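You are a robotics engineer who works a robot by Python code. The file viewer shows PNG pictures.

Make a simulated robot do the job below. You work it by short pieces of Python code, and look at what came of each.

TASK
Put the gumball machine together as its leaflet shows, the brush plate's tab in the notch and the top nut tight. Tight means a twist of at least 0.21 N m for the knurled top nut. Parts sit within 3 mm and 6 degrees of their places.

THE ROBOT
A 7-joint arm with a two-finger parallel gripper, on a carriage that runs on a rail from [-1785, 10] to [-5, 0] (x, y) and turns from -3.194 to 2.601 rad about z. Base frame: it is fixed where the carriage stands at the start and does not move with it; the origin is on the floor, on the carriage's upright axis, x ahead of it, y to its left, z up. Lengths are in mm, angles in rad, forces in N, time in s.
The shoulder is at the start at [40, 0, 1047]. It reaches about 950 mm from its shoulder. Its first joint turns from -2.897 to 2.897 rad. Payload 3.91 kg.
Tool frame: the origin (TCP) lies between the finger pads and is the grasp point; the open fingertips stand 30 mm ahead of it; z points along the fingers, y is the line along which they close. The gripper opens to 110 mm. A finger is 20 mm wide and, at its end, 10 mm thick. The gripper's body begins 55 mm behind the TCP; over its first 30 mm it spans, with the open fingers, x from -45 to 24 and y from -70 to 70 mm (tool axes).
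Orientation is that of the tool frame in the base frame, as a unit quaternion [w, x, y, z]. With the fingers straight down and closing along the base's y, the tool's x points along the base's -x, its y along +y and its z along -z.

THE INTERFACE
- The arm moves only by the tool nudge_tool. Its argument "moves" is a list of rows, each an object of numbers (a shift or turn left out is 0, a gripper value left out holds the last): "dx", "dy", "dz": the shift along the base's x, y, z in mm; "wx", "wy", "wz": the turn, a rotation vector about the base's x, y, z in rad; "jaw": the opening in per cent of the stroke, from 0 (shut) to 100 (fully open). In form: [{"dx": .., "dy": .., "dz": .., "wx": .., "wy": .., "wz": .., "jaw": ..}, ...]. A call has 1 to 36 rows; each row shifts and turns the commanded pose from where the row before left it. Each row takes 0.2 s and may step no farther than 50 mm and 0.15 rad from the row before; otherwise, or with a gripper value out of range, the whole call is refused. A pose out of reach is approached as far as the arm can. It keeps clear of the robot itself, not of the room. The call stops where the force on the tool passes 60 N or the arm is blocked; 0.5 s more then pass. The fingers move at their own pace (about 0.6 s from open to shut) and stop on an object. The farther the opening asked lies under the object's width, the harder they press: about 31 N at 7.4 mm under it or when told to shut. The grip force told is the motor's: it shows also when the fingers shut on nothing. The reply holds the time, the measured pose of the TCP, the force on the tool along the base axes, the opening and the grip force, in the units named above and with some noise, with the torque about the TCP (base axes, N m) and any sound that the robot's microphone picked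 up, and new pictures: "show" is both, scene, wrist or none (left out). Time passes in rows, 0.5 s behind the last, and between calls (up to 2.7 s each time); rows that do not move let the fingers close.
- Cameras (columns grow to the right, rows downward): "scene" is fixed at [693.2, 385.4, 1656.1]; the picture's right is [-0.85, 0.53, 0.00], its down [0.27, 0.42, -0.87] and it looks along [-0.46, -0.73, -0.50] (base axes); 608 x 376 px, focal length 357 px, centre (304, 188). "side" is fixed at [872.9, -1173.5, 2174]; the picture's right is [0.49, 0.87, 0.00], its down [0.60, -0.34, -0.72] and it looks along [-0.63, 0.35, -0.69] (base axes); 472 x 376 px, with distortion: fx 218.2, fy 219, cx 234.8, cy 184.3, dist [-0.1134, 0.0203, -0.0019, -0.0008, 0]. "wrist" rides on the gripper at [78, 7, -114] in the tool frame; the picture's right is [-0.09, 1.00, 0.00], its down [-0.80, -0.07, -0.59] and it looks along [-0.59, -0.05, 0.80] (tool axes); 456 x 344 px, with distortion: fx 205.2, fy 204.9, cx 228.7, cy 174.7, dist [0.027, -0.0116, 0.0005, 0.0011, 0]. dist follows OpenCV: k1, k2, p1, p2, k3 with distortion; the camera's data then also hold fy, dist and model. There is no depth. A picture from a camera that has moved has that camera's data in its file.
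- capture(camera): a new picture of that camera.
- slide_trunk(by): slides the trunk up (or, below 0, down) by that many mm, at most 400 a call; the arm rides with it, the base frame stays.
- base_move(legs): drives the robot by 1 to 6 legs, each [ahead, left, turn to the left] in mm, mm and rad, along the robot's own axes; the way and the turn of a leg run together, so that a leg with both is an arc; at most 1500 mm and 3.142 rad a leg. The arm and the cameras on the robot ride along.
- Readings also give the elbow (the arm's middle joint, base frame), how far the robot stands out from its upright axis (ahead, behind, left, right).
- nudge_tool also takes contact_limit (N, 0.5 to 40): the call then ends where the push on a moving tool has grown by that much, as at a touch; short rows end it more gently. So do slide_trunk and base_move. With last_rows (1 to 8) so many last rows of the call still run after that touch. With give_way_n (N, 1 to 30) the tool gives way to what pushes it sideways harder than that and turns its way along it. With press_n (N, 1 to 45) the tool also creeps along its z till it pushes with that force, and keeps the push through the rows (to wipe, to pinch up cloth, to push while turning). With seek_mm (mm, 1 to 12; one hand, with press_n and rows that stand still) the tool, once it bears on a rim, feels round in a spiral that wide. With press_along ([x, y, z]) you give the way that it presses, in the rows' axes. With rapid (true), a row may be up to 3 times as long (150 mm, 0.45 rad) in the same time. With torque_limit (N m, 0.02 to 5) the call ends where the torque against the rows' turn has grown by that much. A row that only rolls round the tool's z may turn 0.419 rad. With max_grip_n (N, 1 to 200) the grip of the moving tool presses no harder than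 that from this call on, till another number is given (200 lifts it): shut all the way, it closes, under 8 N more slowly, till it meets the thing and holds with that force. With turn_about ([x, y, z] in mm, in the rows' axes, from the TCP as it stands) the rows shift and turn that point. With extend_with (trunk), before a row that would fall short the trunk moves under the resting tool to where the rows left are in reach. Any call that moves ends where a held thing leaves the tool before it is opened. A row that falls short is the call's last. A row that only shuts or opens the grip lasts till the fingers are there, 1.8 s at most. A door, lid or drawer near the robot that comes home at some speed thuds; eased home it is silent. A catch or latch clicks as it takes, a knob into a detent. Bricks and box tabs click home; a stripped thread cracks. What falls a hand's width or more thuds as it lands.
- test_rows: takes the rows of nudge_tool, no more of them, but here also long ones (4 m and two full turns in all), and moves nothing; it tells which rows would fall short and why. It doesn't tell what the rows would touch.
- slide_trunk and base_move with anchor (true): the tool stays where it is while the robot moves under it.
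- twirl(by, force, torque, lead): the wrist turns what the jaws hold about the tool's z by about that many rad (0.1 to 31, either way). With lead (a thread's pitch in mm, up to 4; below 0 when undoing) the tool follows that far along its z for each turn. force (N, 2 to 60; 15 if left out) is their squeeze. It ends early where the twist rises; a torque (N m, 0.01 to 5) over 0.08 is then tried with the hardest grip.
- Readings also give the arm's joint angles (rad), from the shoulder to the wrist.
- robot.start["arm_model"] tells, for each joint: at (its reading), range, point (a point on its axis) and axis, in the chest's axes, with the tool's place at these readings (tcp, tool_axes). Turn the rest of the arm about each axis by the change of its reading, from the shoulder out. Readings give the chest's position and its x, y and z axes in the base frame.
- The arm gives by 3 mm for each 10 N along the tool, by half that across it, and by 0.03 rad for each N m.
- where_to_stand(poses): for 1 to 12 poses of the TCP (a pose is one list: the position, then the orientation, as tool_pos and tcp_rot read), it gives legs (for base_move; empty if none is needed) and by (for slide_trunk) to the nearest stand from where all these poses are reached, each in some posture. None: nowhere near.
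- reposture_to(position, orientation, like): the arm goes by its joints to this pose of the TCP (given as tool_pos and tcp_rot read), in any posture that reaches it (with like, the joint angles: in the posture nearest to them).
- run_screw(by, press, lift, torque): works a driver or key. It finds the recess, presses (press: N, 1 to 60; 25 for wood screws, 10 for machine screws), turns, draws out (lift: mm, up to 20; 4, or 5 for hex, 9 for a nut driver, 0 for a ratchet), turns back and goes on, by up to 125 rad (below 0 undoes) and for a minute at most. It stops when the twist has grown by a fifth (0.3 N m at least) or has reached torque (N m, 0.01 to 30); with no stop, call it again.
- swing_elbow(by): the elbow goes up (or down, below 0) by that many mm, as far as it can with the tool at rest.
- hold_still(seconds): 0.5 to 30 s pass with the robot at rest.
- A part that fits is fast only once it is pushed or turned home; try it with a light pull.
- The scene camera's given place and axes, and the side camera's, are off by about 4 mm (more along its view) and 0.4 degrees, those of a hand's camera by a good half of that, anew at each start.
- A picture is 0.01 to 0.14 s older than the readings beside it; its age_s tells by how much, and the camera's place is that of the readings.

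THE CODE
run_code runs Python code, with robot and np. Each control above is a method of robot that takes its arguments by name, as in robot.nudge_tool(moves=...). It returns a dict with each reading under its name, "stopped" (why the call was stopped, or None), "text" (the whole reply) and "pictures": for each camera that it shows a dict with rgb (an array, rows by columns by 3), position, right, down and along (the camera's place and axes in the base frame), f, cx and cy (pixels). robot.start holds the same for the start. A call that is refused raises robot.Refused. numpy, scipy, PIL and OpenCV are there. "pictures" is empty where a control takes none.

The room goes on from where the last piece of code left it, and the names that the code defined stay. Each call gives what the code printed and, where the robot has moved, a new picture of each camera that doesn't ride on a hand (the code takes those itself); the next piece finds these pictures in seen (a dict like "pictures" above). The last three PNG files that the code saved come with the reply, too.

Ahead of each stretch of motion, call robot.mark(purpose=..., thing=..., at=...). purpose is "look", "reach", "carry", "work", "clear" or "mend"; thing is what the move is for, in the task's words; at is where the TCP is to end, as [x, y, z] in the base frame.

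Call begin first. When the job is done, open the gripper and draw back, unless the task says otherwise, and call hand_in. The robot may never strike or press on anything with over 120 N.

Request:
begin()

```text
The code runs in /workdir/runs/start0.
t: 0.0
tool_pos: [51.4, -426.8, 1086.1]
tcp_rot: [-0.001, 0.0, 1.0, 0.0]
wrist_force: [0.4, 1.2, -0.3]
ft_torque: [-0.03, 0.01, 0.01]
grip_width: 110.1
gripper_force: 0.0
joint angles: [0.796, 0.183, -0.836, 1.904, 0.15, 1.119, -1.689]
elbow: [85.3, -84.4, 1415.3]
trunk travel left (down, up): [-492.0, 98.0]
robot x, y, heading: [1.9, 1.5, 0.003]
stands out: [209.0, 1995.0, 229.0, 495.0]
chest position: [0.0, 0.1, 1046.4]
chest axes: [[1.0, 0.0, 0.0], [0.0, 1.0, 0.0], [0.0, 0.0, 1.0]]
at 0 s; pictures: scene, side
```

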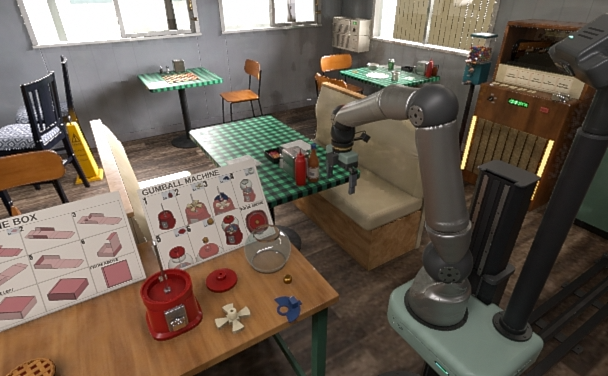

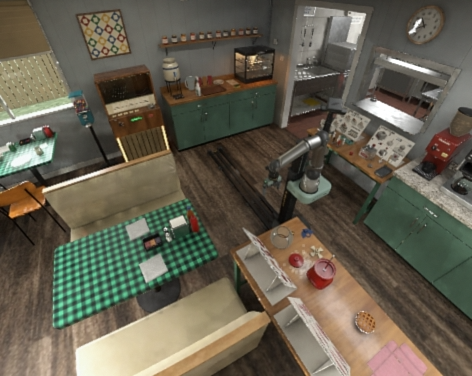

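```python
import numpy as np, cv2
from PIL import Image
s=robot.start
for k,v in s.items():
    if k not in('pictures',): print(k, v)
print(s['pictures'].keys())
for c,p in s['pictures'].items():
    print(c,{k:v for k,v in p.items() if k!='rgb'})
def save(rgb,name,box=None,sc=3):
    im=Image.fromarray(rgb)
    if box: im=im.crop(box)
    im=im.resize((int(im.width*sc),int(im.height*sc)),Image.BICUBIC)
    im.save(name)
w=robot.capture(camera='wrist')
print(w['text'])
save(s['pictures']['scene']['rgb'],'a.png',(120,145,350,355),5)
save(w['pictures']['wrist']['rgb'],'b.png',None,2)
save(s['pictures']['side']['rgb'],'c.png',(220,200,380,330),6)
```

```text
stopped None
text t: 0.0
tool_pos: [51.4, -426.8, 1086.1]
tcp_rot: [-0.001, 0.0, 1.0, 0.0]
wrist_force: [0.4, 1.2, -0.3]
ft_torque: [-0.03, 0.01, 0.01]
grip_width: 110.1
gripper_force: 0.0
joint angles: [0.796, 0.183, -0.836, 1.904, 0.15, 1.119, -1.689]
elbow: [85.3, -84.4, 1415.3]
trunk travel left (down, up): [-492.0, 98.0]
robot x, y, heading: [1.9, 1.5, 0.003]
stands out: [209.0, 1995.0, 229.0, 495.0]
chest position: [0.0, 0.1, 1046.4]
chest axes: [[1.0, 0.0, 0.0], [0.0, 1.0, 0.0], [0.0, 0.0, 1.0]]
t 0.0
tool_pos [51.4, -426.8, 1086.1]
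tcp_rot [-0.001, 0.0, 1.0, 0.0]
wrist_force [0.4, 1.2, -0.3]
ft_torque [-0.03, 0.01, 0.01]
grip_width 110.1
gripper_force 0.0
joint angles [0.796, 0.183, -0.836, 1.904, 0.15, 1.119, -1.689]
elbow [85.3, -84.4, 1415.3]
trunk travel left (down, up) [-492.0, 98.0]
robot x, y, heading [1.9, 1.5, 0.003]
stands out [209.0, 1995.0, 229.0, 495.0]
chest position [0.0, 0.1, 1046.4]
chest axes [[1.0, 0.0, 0.0], [0.0, 1.0, 0.0], [0.0, 0.0, 1.0]]
arm_model {'at': [0.79639, 0.18343, -0.83549, 1.90363, 0.15097, 1.11876, -1.69], 'range': [[-2.86234, 2.86234], [-1.46608, 2.05949], [-2.56563, 2.56563], [0.03491, 2.56563], [-2.86234, 2.86234], [-2.00713, 2.00713], [-3.00197, 3.00197]], 'point': [[40.0, 0.0, -160.0], [40.0, 0.0, 0.0], [54.5, -14.9, 112.1], [85.9, -87.0, 369.0], [77.2, -206.8, 352.3], [51.1, -425.4, 245.4], [51.1, -425.4, 175.4]], 'axis': [[0.0, 0.0, -1.0], [0.7149, 0.6992, 0.0], [0.1275, -0.1304, 0.9832], [0.9894, -0.0523, -0.1353], [-0.1069, -0.8932, -0.4368], [0.9929, -0.1188, -0.0001], [-0.0001, 0.0, -1.0]], 'slides': [False, False, False, False, False, False, False], 'tcp': [51.1, -425.4, 40.4], 'tool_axes': [[-1.0, 0.0, 0.0001], [0.0, 1.0, 0.0], [-0.0001, 0.0, -1.0]]}
dict_keys(['scene', 'wrist', 'side'])
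scene {'position': array([ 693.2,  385.4, 1656.1]), 'right': array([-0.847 ,  0.5316,  0.    ]), 'down': array([ 0.2653,  0.4228, -0.8665]), 'along': array([-0.4606, -0.7339, -0.4991]), 'f': 356.8, 'cx': 304.0, 'cy': 188.0, 'age_s': 0.019}
wrist {'position': array([ -26.4, -418.1, 1202.2]), 'right': array([ 8.820e-02,  9.961e-01, -2.000e-04]), 'down': array([ 0.8017, -0.0708,  0.5935]), 'along': array([ 0.5912, -0.0525, -0.8048]), 'f': 205.2, 'cx': 228.7, 'cy': 174.7, 'fy': 204.9, 'dist': array([ 0.027 , -0.0116,  0.0005,  0.0011,  0.    ]), 'model': 'radial', 'age_s': 0.02}
side {'position': array([  872.9, -1173.5,  2174. ]), 'right': array([0.4865, 0.8737, 0.    ]), 'down': array([ 0.6044, -0.3365, -0.7221]), 'along': array([-0.6309,  0.3513, -0.6918]), 'f': 218.2, 'cx': 234.8, 'cy': 184.3, 'fy': 219.0, 'dist': array([-0.1134,  0.0203, -0.0019, -0.0008,  0.    ]), 'model': 'radial', 'age_s': 0.043}
taken
at 0 s; pictures: a.png, b.png, c.png
```

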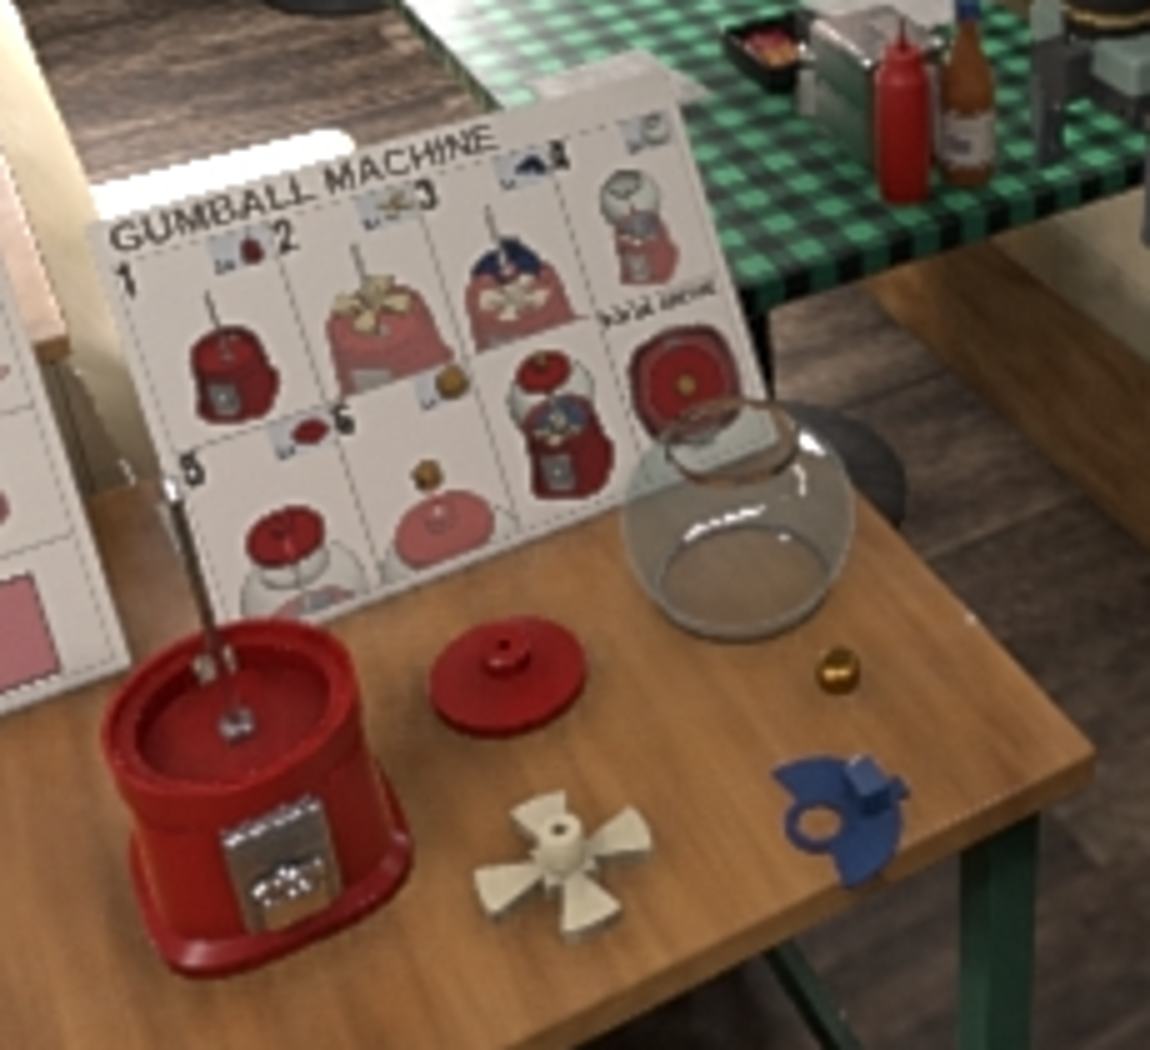

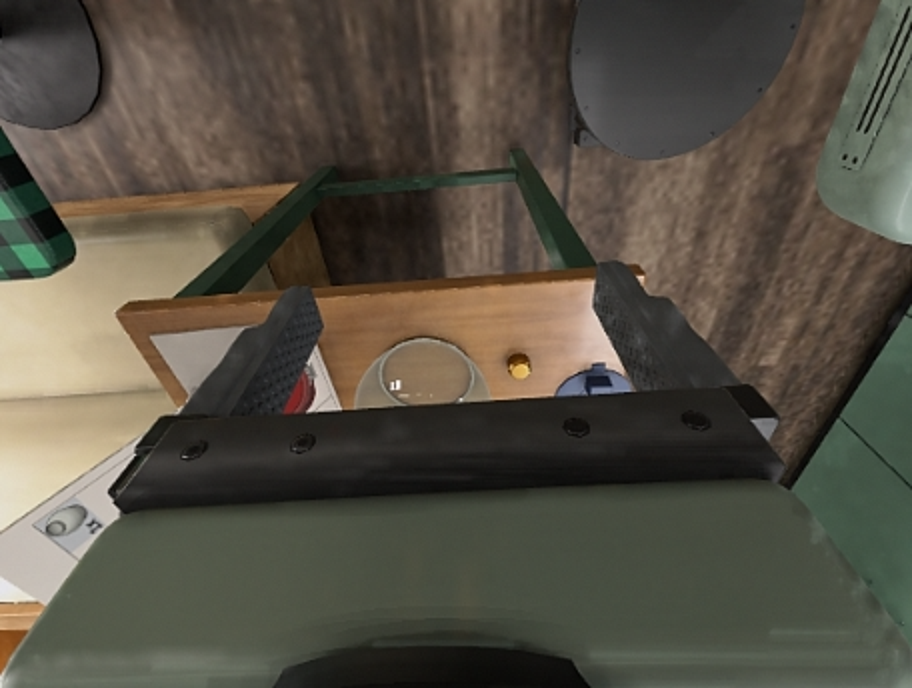

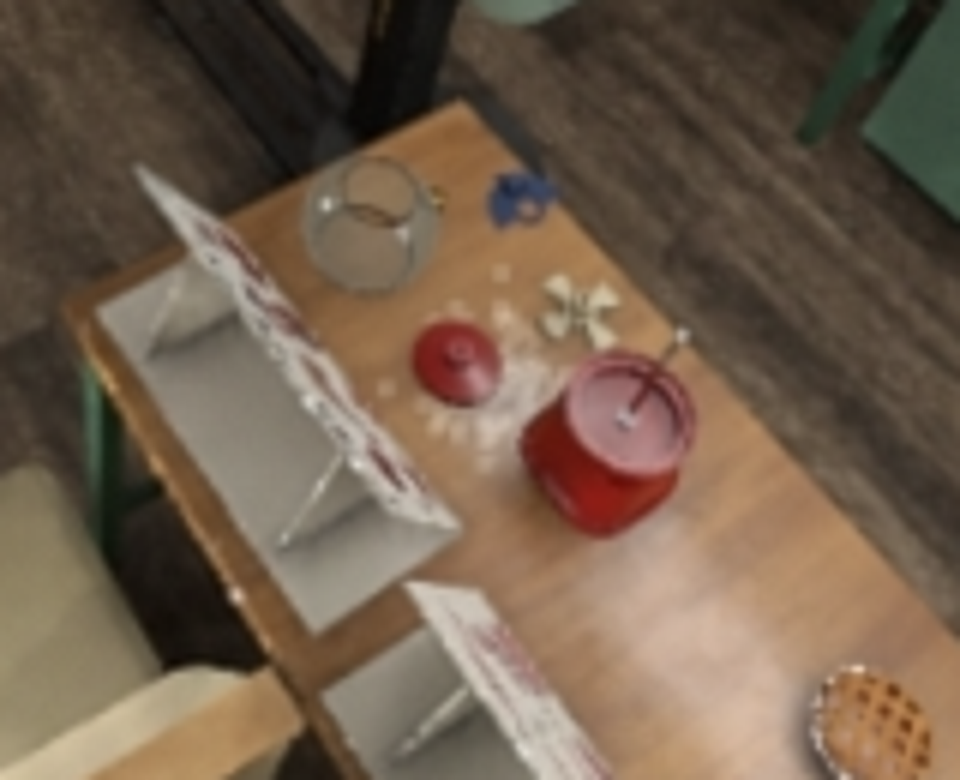

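```python
def cap(c,n=1):
    ps=[robot.capture(camera=c)['pictures'][c] for i in range(n)]
    p=dict(ps[-1]); p['rgb']=np.clip(np.mean([q['rgb'].astype(float) for q in ps],0)+.5,0,255).astype(np.uint8)
    return p
SC=cap('scene',12); SD=cap('side',12)
def save(rgb,name,box=None,sc=3):
    im=Image.fromarray(rgb)
    if box: im=im.crop(box)
    im=im.resize((int(im.width*sc),int(im.height*sc)),Image.LANCZOS)
    im.save(name)
save(SC['rgb'],'a.png',(135,155,285,275),8)
save(SC['rgb'],'b.png',(135,235,235,345),10)
save(SC['rgb'],'c.png',(200,220,320,340),9)
```

```text
at 0 s; pictures: a.png, b.png, c.png
```

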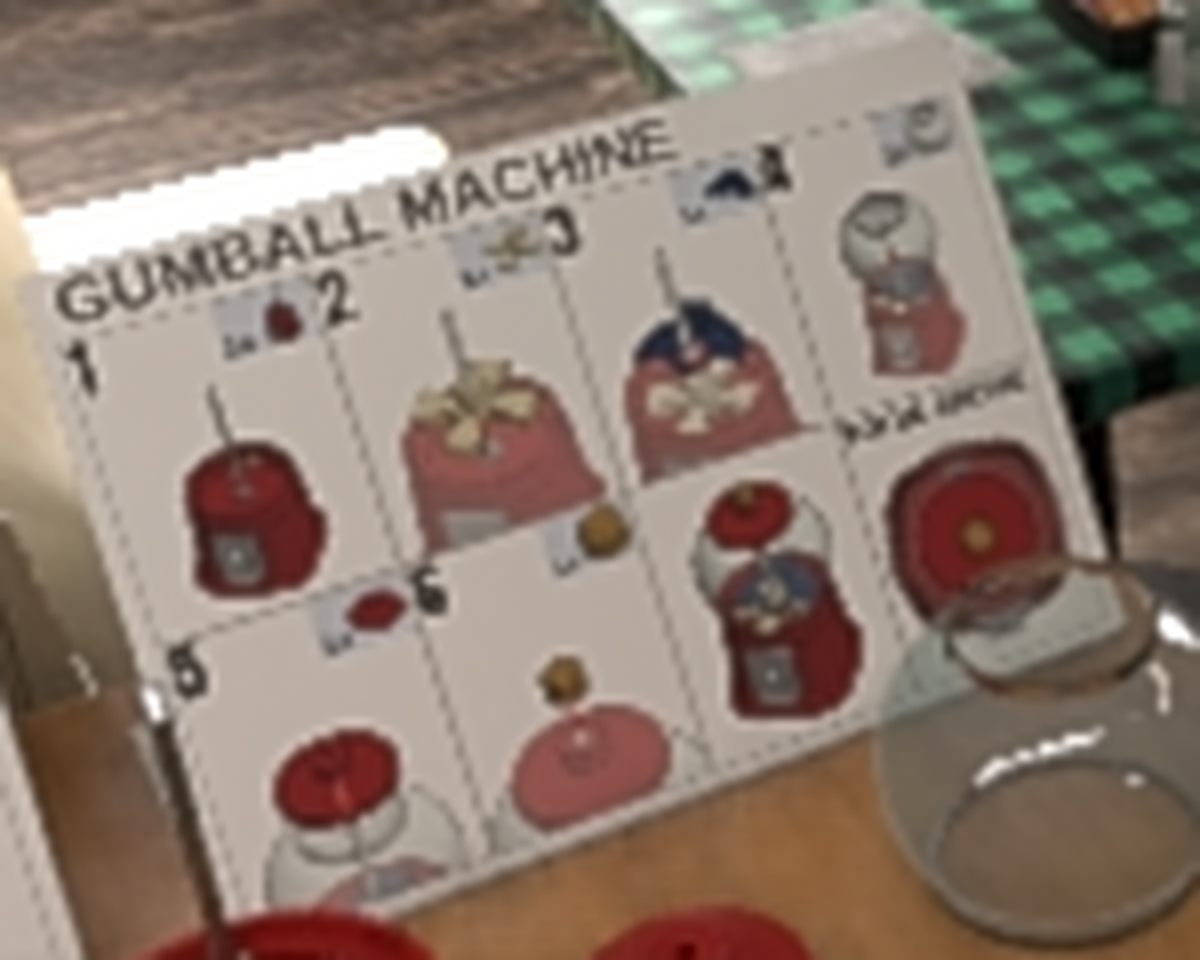

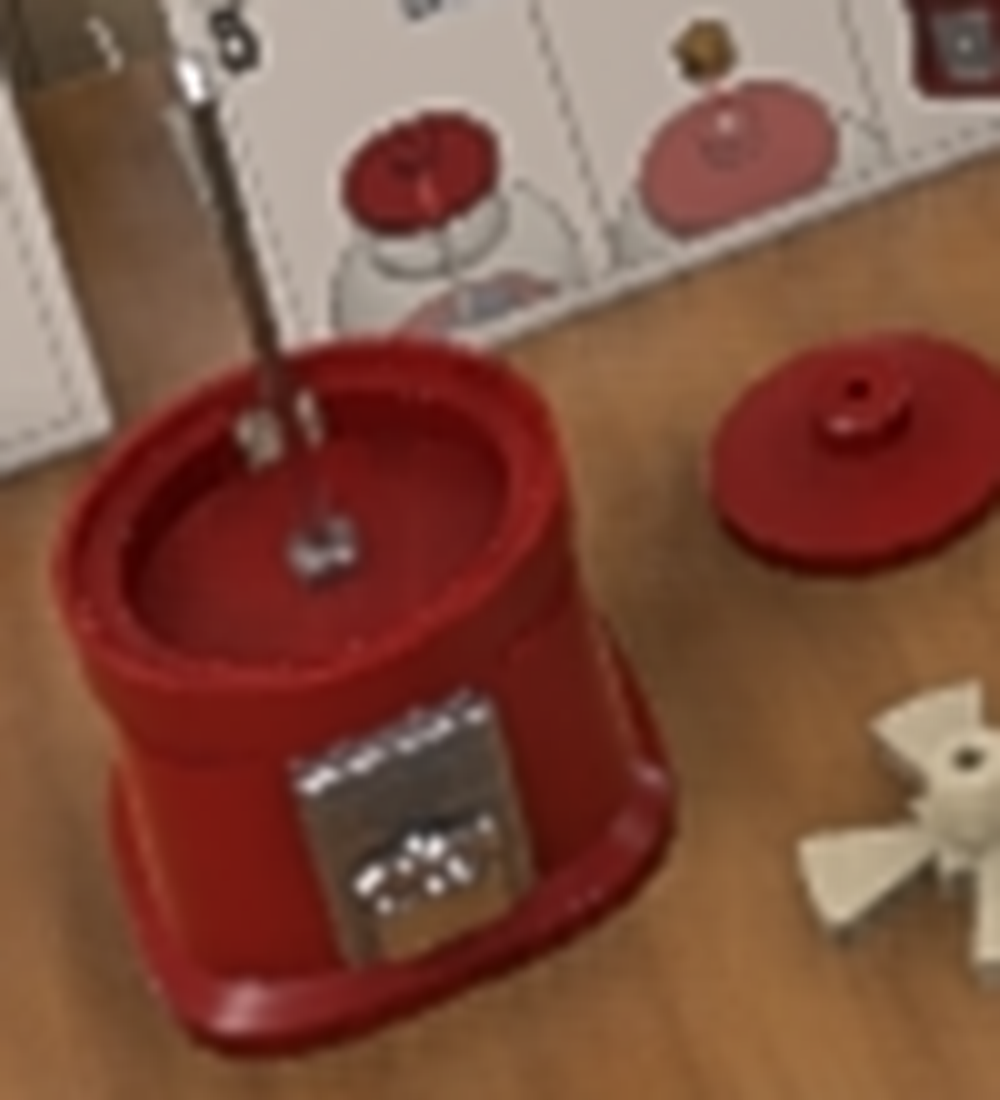

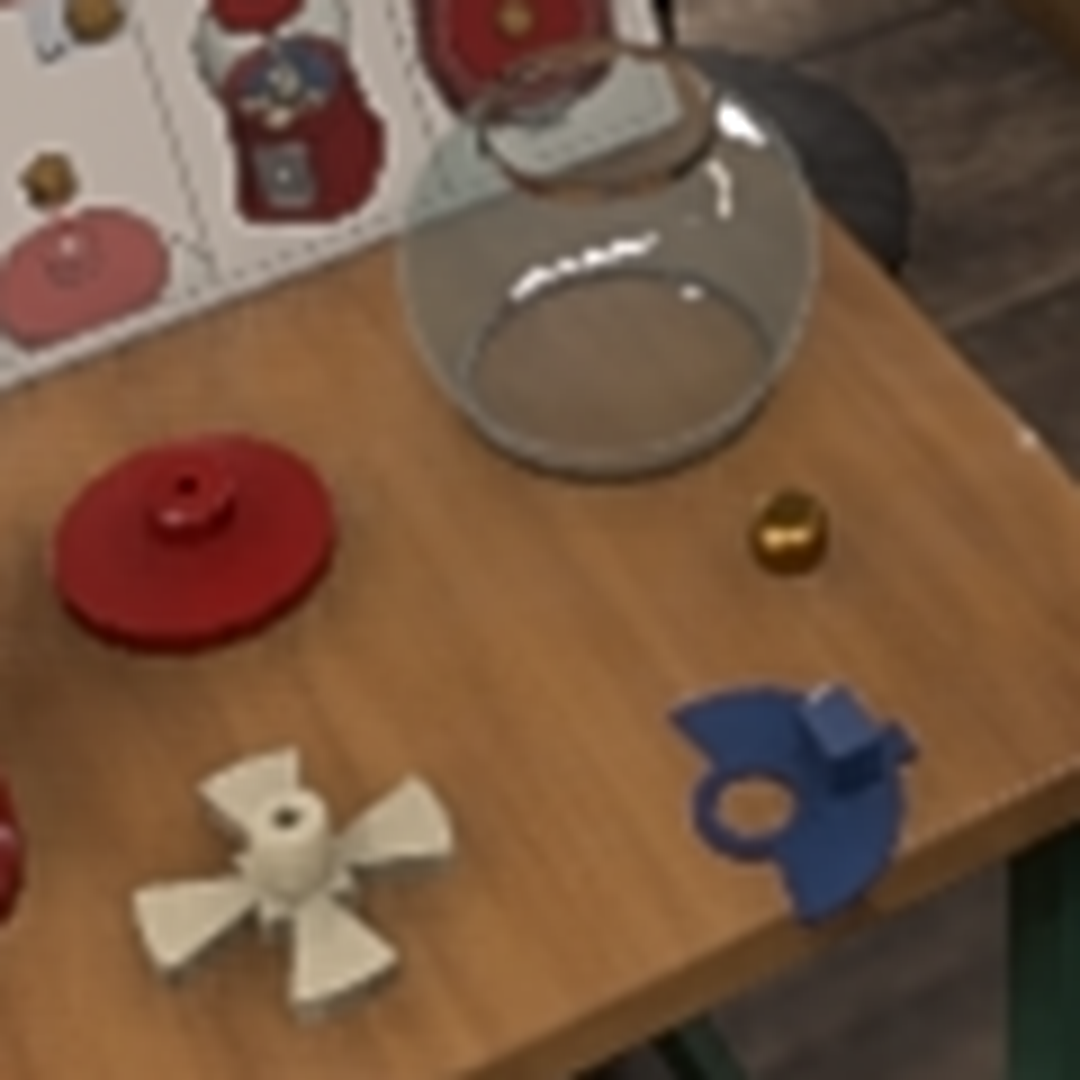

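```python
from scipy.spatial.transform import Rotation as Rot
from scipy.optimize import least_squares
np.set_printoptions(precision=2,suppress=True,linewidth=150)
def KD(p):
    K=np.array([[p['f'],0,p['cx']],[0,p.get('fy',p['f']),p['cy']],[0,0,1.]])
    return K,np.array(p.get('dist',np.zeros(5)),float)
def RR(p):
    M=np.array([p['right'],p['down'],p['along']],float)
    u,_,v=np.linalg.svd(M); return u@v
def proj(p,X):
    X=np.atleast_2d(np.array(X,float)); K,D=KD(p)
    Y=(X-p['position'])@RR(p).T
    x=Y[:,0]/Y[:,2]; y=Y[:,1]/Y[:,2]; r2=x*x+y*y
    k=1+D[0]*r2+D[1]*r2**2+D[4]*r2**3
    xd=x*k+2*D[2]*x*y+D[3]*(r2+2*x*x); yd=y*k+D[2]*(r2+2*y*y)+2*D[3]*x*y
    return np.c_[K[0,0]*xd+K[0,2],K[1,1]*yd+K[1,2]]
def ray(p,uv):
    K,D=KD(p)
    n=cv2.undistortPointsIter(np.array([[uv]],float),K,D,None,None,(3,50,1e-9))[0,0]
    d=RR(p).T@np.r_[n,1]; return d/np.linalg.norm(d)
def onz(p,uv,z):
    d=ray(p,uv); return p['position']+d*(z-p['position'][2])/d[2]
def tri(*obs):
    A=np.zeros((3,3));b=np.zeros(3)
    for p,uv in obs:
        d=ray(p,uv);M=np.eye(3)-np.outer(d,d);A+=M;b+=M@p['position']
    X=np.linalg.solve(A,b)
    return X,[np.round(proj(p,X)[0]-uv,1) for p,uv in obs]
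# pixel convention: crop coords -> continuous pixel coords (pixel centre at +0.5)
def px(box,sc,x,y): return np.array([box[0]+x/sc,box[1]+y/sc])
save(SD['rgb'],'a.png',(260,215,345,300),12)
W0=cap('wrist',8)
save(W0['rgb'],'b.png',(150,120,340,215),6)
```

```text
at 0 s; pictures: a.png, b.png
```

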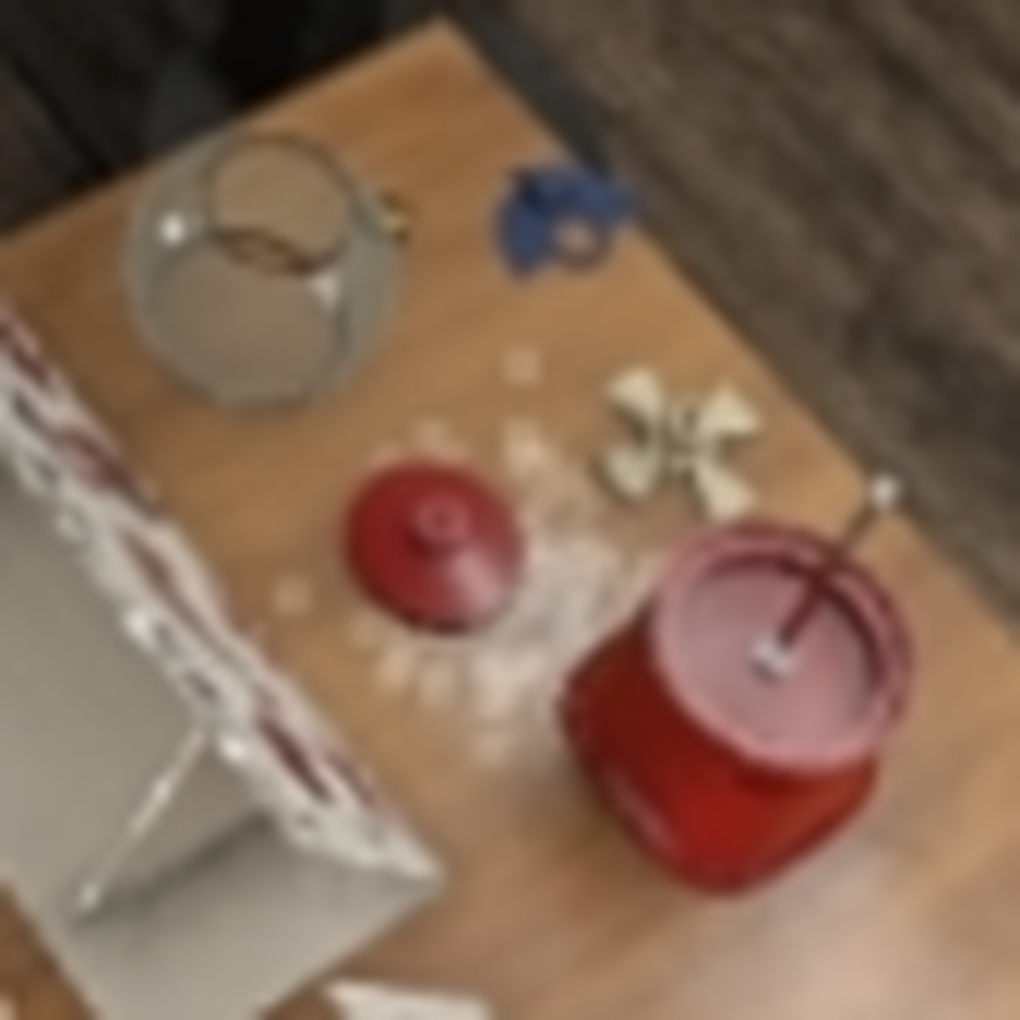

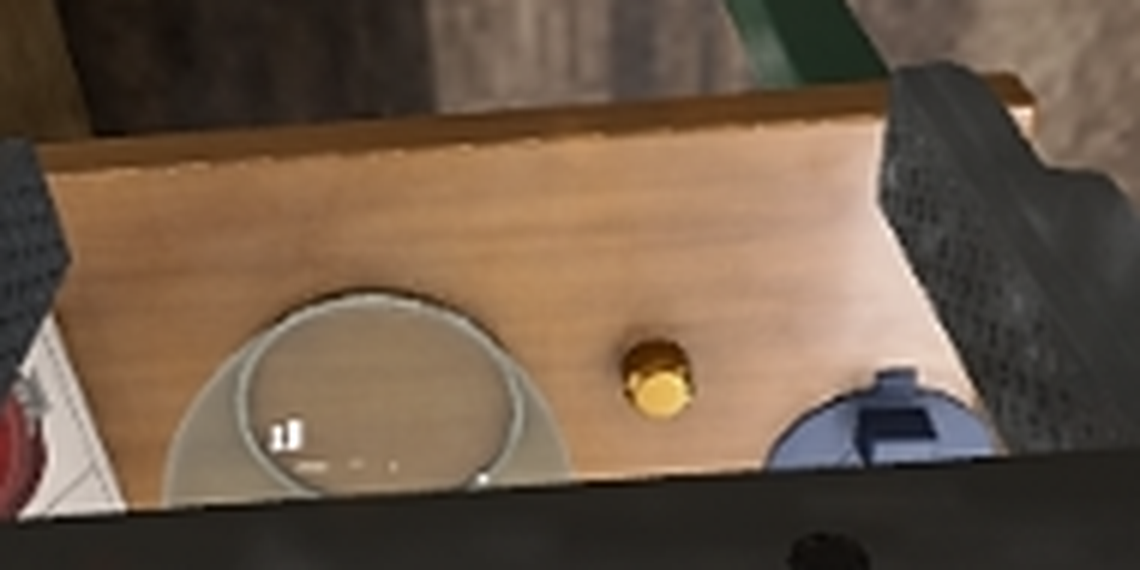

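```python
b1=(135,235);b2=(200,220);b3=(260,215);b4=(150,120)
o={}
o['rodtop']=[(SC,px(b1,10,187,68)),(SD,px(b3,12,884,490))]
o['drive']=[(SC,px(b1,10,323,545)),(SD,px(b3,12,773,656))]
o['lidhole']=[(SC,px(b2,9,186,486)),(SD,px(b3,12,441,518))]
o['wheelhole']=[(SC,px(b2,9,287,818)),(SD,px(b3,12,688,424))]
o['ring']=[(SC,px(b2,9,755,806)),(SD,px(b3,12,577,240))]
o['nut']=[(SC,px(b2,9,790,533)),(SD,px(b3,12,397,218)),(W0,px(b4,6,657,380))]
o['globetop']=[(SC,px(b2,9,598,120)),(SD,px(b3,12,280,203))]
o['globebot']=[(SC,px(b2,9,620,368)),(SD,px(b3,12,250,320)),(W0,px(b4,6,378,400))]
o['corner']=[(SC,px((120,145),5,1094,748)),(SD,px(b3,12,440,22))]
for k,v in o.items(): print(k,*tri(*v))
```

```text
rodtop [ 640.54 -421.1  1086.98] [array([-1.9,  1. ]), array([-0.6, -0.7])]
drive [ 639.98 -422.95  917.3 ] [array([-2.4,  1.3]), array([-0.8, -0.9])]
lidhole [ 470.86 -481.25  842.99] [array([-1.6,  1. ]), array([-0.5, -0.8])]
wheelhole [ 498.46 -320.83  844.69] [array([-2. ,  1.4]), array([-0.6, -0.8])]
ring [ 358.88 -270.4   813.27] [array([-2. ,  1.6]), array([-0.5, -0.9])]
nut [ 290.54 -366.79  819.33] [array([-1.9,  1.5]), array([-1.2, -0.7]), array([2.2, 1. ])]
globetop [ 301.1  -481.92  935.82] [array([-1.5,  1.2]), array([-0.4, -0.9])]
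globebot [ 298.28 -483.58  811.43] [array([-1.5,  1.8]), array([-1.1, -1. ]), array([1. , 1.3])]
corner [ 184.27 -231.93  811.43] [array([-1.7,  1.5]), array([-0.4, -0.8])]
at 0 s; pictures: none, as the robot has not moved
```

```python
def q2R(q): return Rot.from_quat([q[1],q[2],q[3],q[0]])
def R2q(R):
    q=R.as_quat(); return [float(q[3]),float(q[0]),float(q[1]),float(q[2])]
def ori(az,tilt):
    # fingers point down, leaned by tilt toward azimuth az; camera (tool +x) on the az side/top
    a=np.radians(az);t=np.radians(tilt)
    h=np.array([np.cos(a),np.sin(a),0]);u=np.array([0,0,1.])
    z=h*np.sin(t)-u*np.cos(t); x=h*np.cos(t)+u*np.sin(t); y=np.cross(z,x)
    return Rot.from_matrix(np.c_[x,y,z])
for z in (950,1100,1130,1230):
  for t in (0,15,30,50):
    r=robot.where_to_stand(poses=[[640,-422,z]+R2q(ori(-33,t))])
    print(z,t,r['text'])
save(SC['rgb'],'a.png',(315,95,395,205),9)
save(SD['rgb'],'b.png',(250,130,330,210),10)
```

```text
950 0 legs: None
by: None
950 15 legs: []
by: 0.0
950 30 legs: []
by: 0.0
950 50 legs: []
by: 0.0
1100 0 legs: None
by: None
1100 15 legs: None
by: None
1100 30 legs: []
by: 0.0
1100 50 legs: []
by: 0.0
1130 0 legs: None
by: None
1130 15 legs: None
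by: None
1130 30 legs: []
by: 0.0
1130 50 legs: []
by: 0.0
1230 0 legs: None
by: None
1230 15 legs: None
by: None
1230 30 legs: None
by: None
1230 50 legs: []
by: 0.0
at 0 s; pictures: scene, side, a.png, b.png
```

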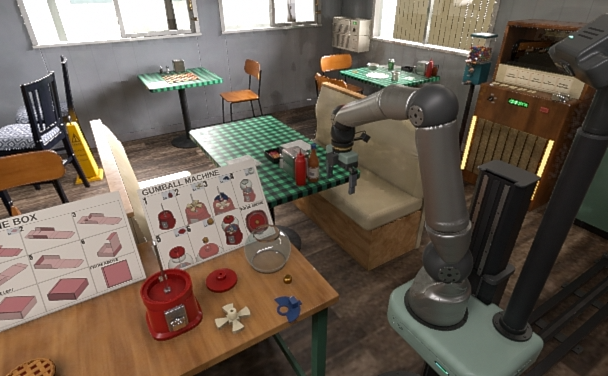

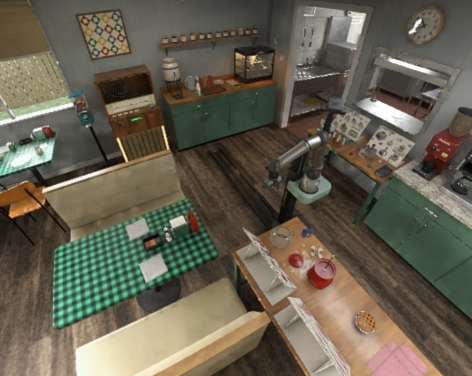

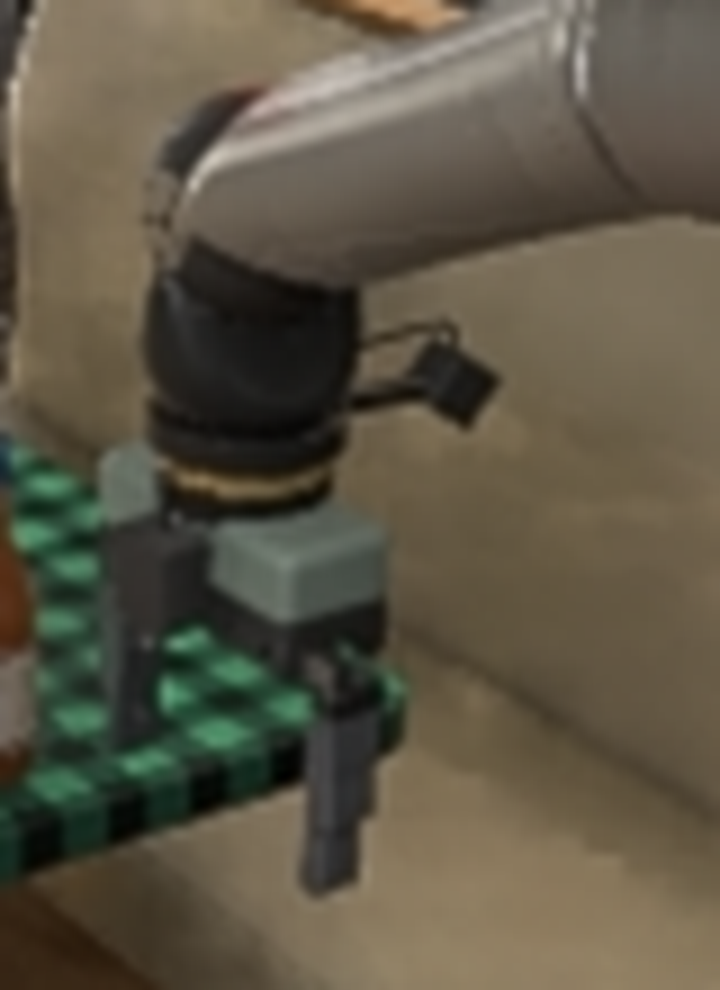

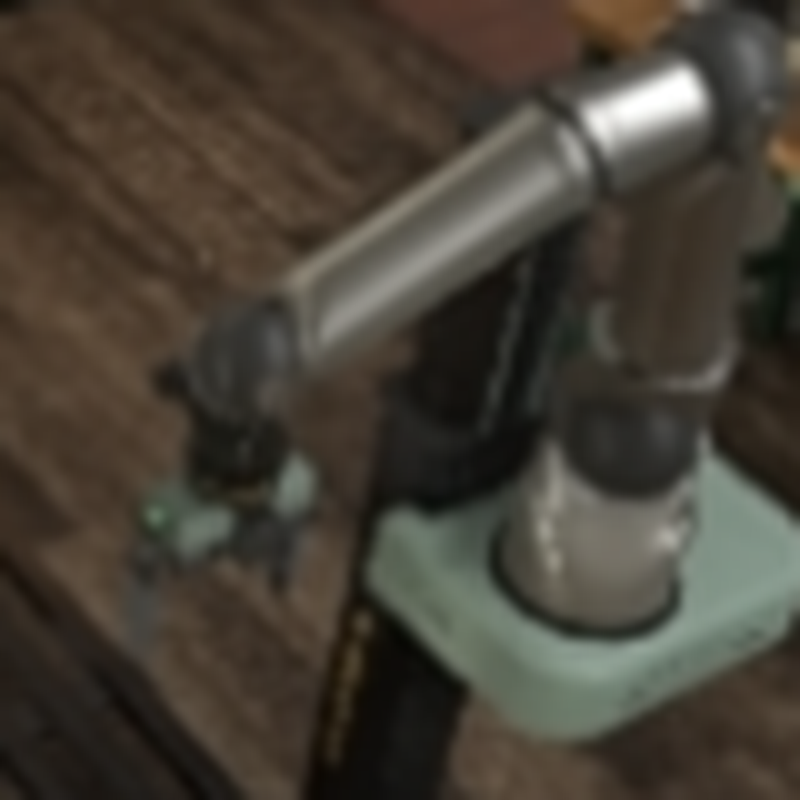

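```python
cur=robot.start
def pose(r): return np.array(r['tool_pos'],float), q2R(r['tcp_rot'])
def row(dp,w,**k):
    d=dict(dx=float(dp[0]),dy=float(dp[1]),dz=float(dp[2]),wx=float(w[0]),wy=float(w[1]),wz=float(w[2])); d.update(k); return d
P0,R0=pose(cur)
for tgt in ([640,-422,1095],[630,-415,1095],[620,-409,1095],[600,-396,1095],[640,-422,950],[620,-409,850]):
    r=robot.test_rows(moves=[row(np.array(tgt)-P0,[0,0,0])])
    print(tgt,r['text'])
    print('   ',robot.where_to_stand(poses=[list(tgt)+R2q(R0)])['text'].replace('\n',' '))
```

```text
[640, -422, 1095] would fall short: row 1 (row 1: the arm is stretched; short by 39.0 mm and 0.0 rad; no clear posture reaches the last pose from here; it does with the tool turned by [0.0, -0.524, 0.0] rad about the base axes; with extend_with the robot looks for a place from which the rows are in reach)
    legs: None by: None
[630, -415, 1095] would fall short: row 1 (row 1: the arm is stretched; short by 25.0 mm and 0.0 rad; no clear posture reaches the last pose from here; it does with the tool turned by [0.0, -0.524, 0.0] rad about the base axes; with extend_with the robot looks for a place from which the rows are in reach)
    legs: None by: None
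[620, -409, 1095] would fall short: row 1 (row 1: the arm is stretched; short by 11.0 mm and 0.0 rad; the last pose is in reach with the trunk moved by 50.0 mm; with extend_with the robot looks for a place from which the rows are in reach)
    legs: None by: None
[600, -396, 1095] every row is in reach
    legs: None by: None
[640, -422, 950] every row is in reach
    legs: None by: None
[620, -409, 850] every row is in reach
    legs: [[0.0, 0.0, -0.262]] by: 0.0
at 0 s; pictures: scene, side
```

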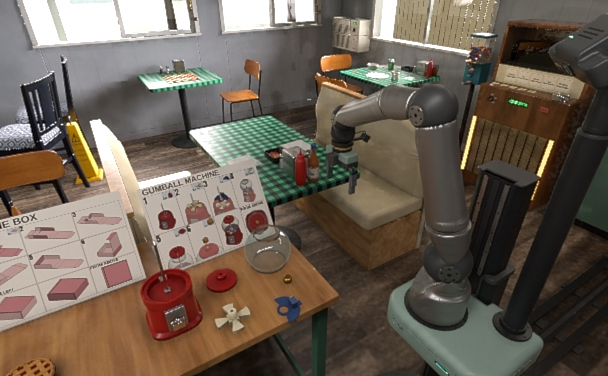

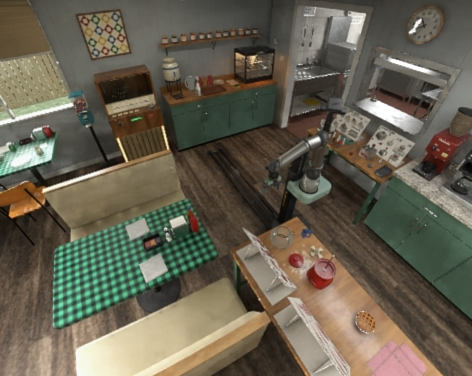

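```python
from PIL import ImageDraw
def overlay(p,name,box,sc,polys=(),pts=(),gain=1.0):
    im=Image.fromarray(np.clip(p['rgb']*float(gain),0,255).astype(np.uint8)).crop(box); im=im.resize((int(im.width*sc),int(im.height*sc)),Image.LANCZOS)
    d=ImageDraw.Draw(im)
    cols=['cyan','yellow','lime','magenta','white','orange']
    for i,pl in enumerate(polys):
        uv=(proj(p,pl)-box[:2])*sc
        d.line([tuple(u) for u in uv],fill=cols[i%6],width=1)
    for X in pts:
        u=(proj(p,X)[0]-box[:2])*sc; d.ellipse([u[0]-2,u[1]-2,u[0]+2,u[1]+2],fill='lime')
    im.save(name)
def rect(z,x0=-45,x1=24,y=70): return np.array([[x0,-y,z],[x1,-y,z],[x1,y,z],[x0,y,z],[x0,-y,z]],float)
pl=[P0+R0.apply(rect(-55)),P0+R0.apply(rect(-85)),P0+R0.apply(rect(30,-10,10,55)),P0+R0.apply(np.array([[0,0,0],[0,0,-205.]])),P0+R0.apply(np.array([[0,0,-114],[78,7,-114.]]))]
overlay(SC,'a.png',(315,95,395,205),9,pl,gain=1.8)
overlay(SD,'b.png',(250,150,300,205),16,pl,gain=1.8)
AM=robot.start['arm_model']
def fk(q):
    R=Rot.identity();t=np.zeros(3);pts=[];axs=[]
    for i in range(7):
        a=np.array(AM['axis'][i]);a=a/np.linalg.norm(a);p=np.array(AM['point'][i])
        pts.append(R.apply(p)+t);axs.append(R.apply(a))
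        Ri=Rot.from_rotvec(a*(q[i]-AM['at'][i]))
        t=t+R.apply(p-Ri.apply(p));R=R*Ri
    return R.apply(AM['tcp'])+t,R*Rot.from_matrix(np.array(AM['tool_axes']).T),np.array(pts),np.array(axs)
print(fk(AM['at'])[:1], np.linalg.norm(fk([0,0,0,0.204,0,0,0])[2][5]-[40,0,0]))
```

```text
(array([  51.1, -425.4,   40.4]),) 743.8239466511296
at 0 s; pictures: a.png, b.png
```

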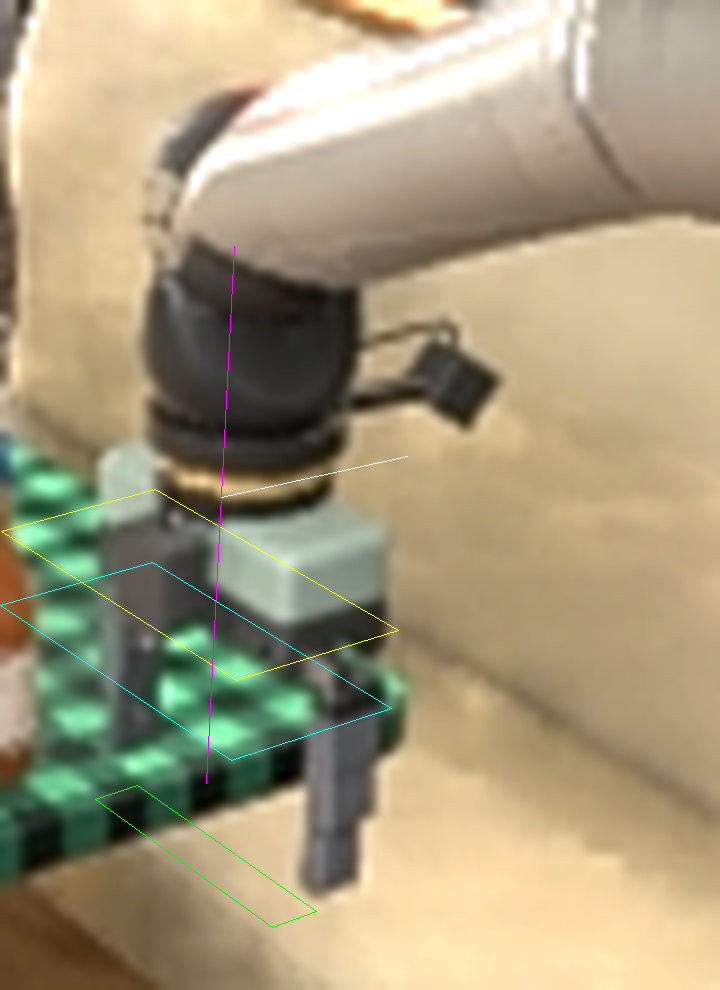

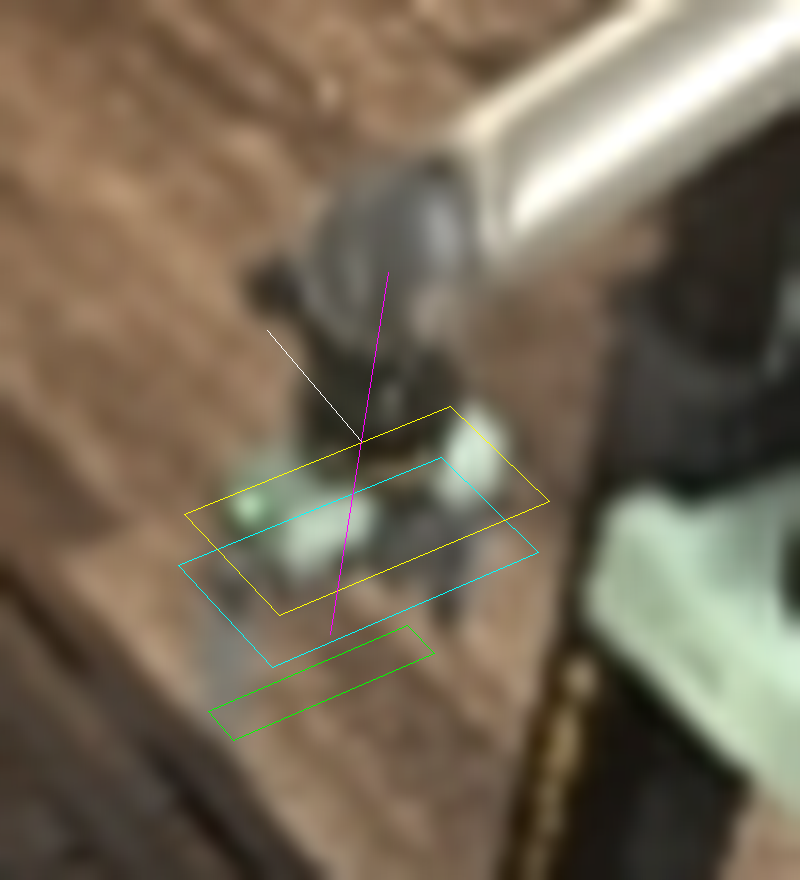

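```python
from scipy.spatial.transform import Slerp
from scipy.interpolate import PchipInterpolator
def oriC(az,tilt):
    a=np.radians(az);t=np.radians(tilt)
    h=np.array([np.cos(a),np.sin(a),0]);u=np.array([0,0,1.])
    z=h*np.sin(t)-u*np.cos(t); x=-(h*np.cos(t)+u*np.sin(t)); y=np.cross(z,x)
    return Rot.from_matrix(np.c_[x,y,z])
class S: pass
S.p,S.R=P0.copy(),oriC(0,0); S.last=robot.start
def plan(wps,v=35,w=0.12,jaw=None,ease=True,p0=None,R0=None):
    ps=[S.p if p0 is None else p0]+[np.array(a,float) for a,b in wps]; Rs=[S.R if R0 is None else R0]+[b for a,b in wps]
    seg=[max(np.linalg.norm(ps[i+1]-ps[i])/v,(Rs[i+1]*Rs[i].inv()).magnitude()/w,1e-3) for i in range(len(wps))]
    T=np.r_[0,np.cumsum(seg)]
    fp=PchipInterpolator(T,np.array(ps)) if len(wps)>1 else (lambda t: ps[0]+(ps[1]-ps[0])*t/T[-1])
    sl=Slerp(T,Rot.concatenate(Rs))
    n=max(1,int(np.ceil(T[-1]))+(1 if ease and T[-1]>1.5 else 0))
    while True:
        wt=np.ones(n)
        if ease and n>=3: wt[0]=wt[-1]=0.5
        ts=np.minimum(np.r_[0,np.cumsum(wt)]/wt.sum()*T[-1],T[-1])
        PP=[fp(t) for t in ts];RRs=sl(ts)
        rows=[row(PP[i+1]-PP[i],(RRs[i+1]*RRs[i].inv()).as_rotvec()) for i in range(n)]
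        if all(np.linalg.norm([r['dx'],r['dy'],r['dz']])<49.5 and np.linalg.norm([r['wx'],r['wy'],r['wz']])<0.149 for r in rows): break
        n+=1
    if jaw is not None: rows[0]['jaw']=float(jaw)
    return rows
def rep(r):
    S.last=r; p,R=pose(r)
    print('t',r['t'],'stopped',r['stopped'],'pos',p,'err',p-S.p,'rerr',np.degrees((R*S.R.inv()).as_rotvec()),'F',r['wrist_force'],'T',r['ft_torque'],'w',r['grip_width'],'gf',r['gripper_force'],'q',r['joint angles'],'trunk',r['trunk travel left (down, up)'])
    ex=[l for l in r['text'].split('\n') if not any(l.startswith(k) for k in ('t:','tool_pos','tcp_rot','wrist_force','ft_torque','grip_width','gripper_force','joint angles','elbow','trunk travel','robot x','stands out','chest'))]
    if ex: print('   ',ex)
def run(rows,**k):
    r=robot.nudge_tool(moves=rows,**k)
    if r['stopped']: S.p,S.R=pose(r)
    else:
        for q in rows:
            S.p=S.p+[q.get('dx',0),q.get('dy',0),q.get('dz',0)]; S.R=Rot.from_rotvec([q.get('wx',0),q.get('wy',0),q.get('wz',0)])*S.R
    rep(r); return r
def go(wps,v=35,w=0.12,jaw=None,ease=True,test=True,**k):
    rows=plan(wps,v,w,jaw,ease)
    if test:
        t=robot.test_rows(moves=rows)['text']
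        if 'every row' not in t: print('NOT RUN',t); return None
    return run(rows,**k)
W0['tp'],W0['tR']=P0,R0
def wcap(n=6):
    p=cap('wrist',n); p['tp'],p['tR']=pose(S.last); return p
robot.mark(purpose='reach',thing='wheel',at=[490,-320,835])
go([([260,-390,1060],oriC(-8,6))])
W1=wcap(); save(W1['rgb'],'a.png',(0,0,456,230),3)
```

```text
t 2.1 stopped None pos [ 258.8 -387.8 1061.7] err [-1.2  2.2  1.7] rerr [ 0.09  0.13 -0.04] F [-0.3, 0.0, 0.5] T [-0.02, -0.02, 0.01] w 110.1 gf 0.0 q [0.515, 0.218, -0.66, 1.922, 0.262, 1.009, -1.154] trunk [-492.0, 98.0]
    ["joints allow a turn about the tool's z of: [4.887, -1.92]"]
at 2 s; pictures: scene, side, a.png
```

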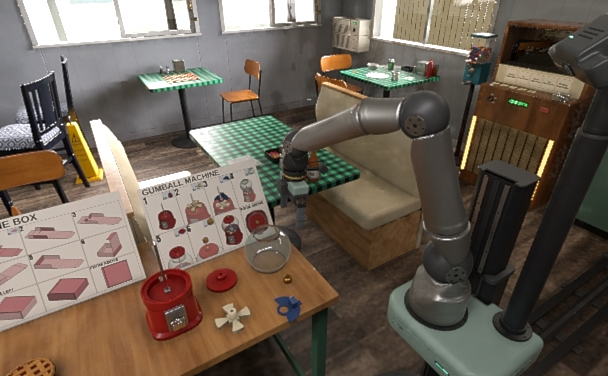

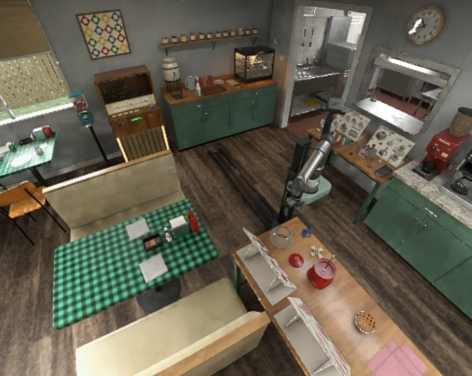

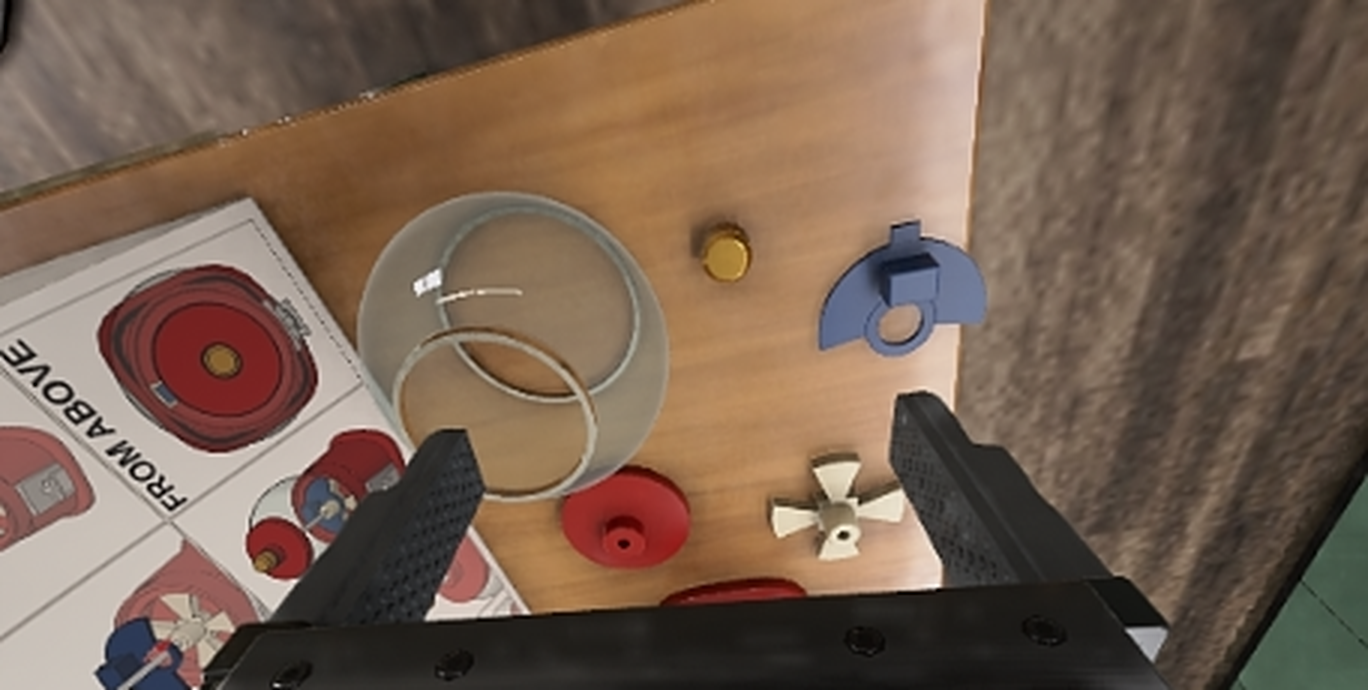

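```python
W1=wcap(12)
save(W1['rgb'],'a.png',(110,55,240,195),8)
save(W1['rgb'],'b.png',(225,60,340,195),8)
save(W1['rgb'],'c.png',(0,60,150,230),6)
```

```text
at 2 s; pictures: a.png, b.png, c.png
```

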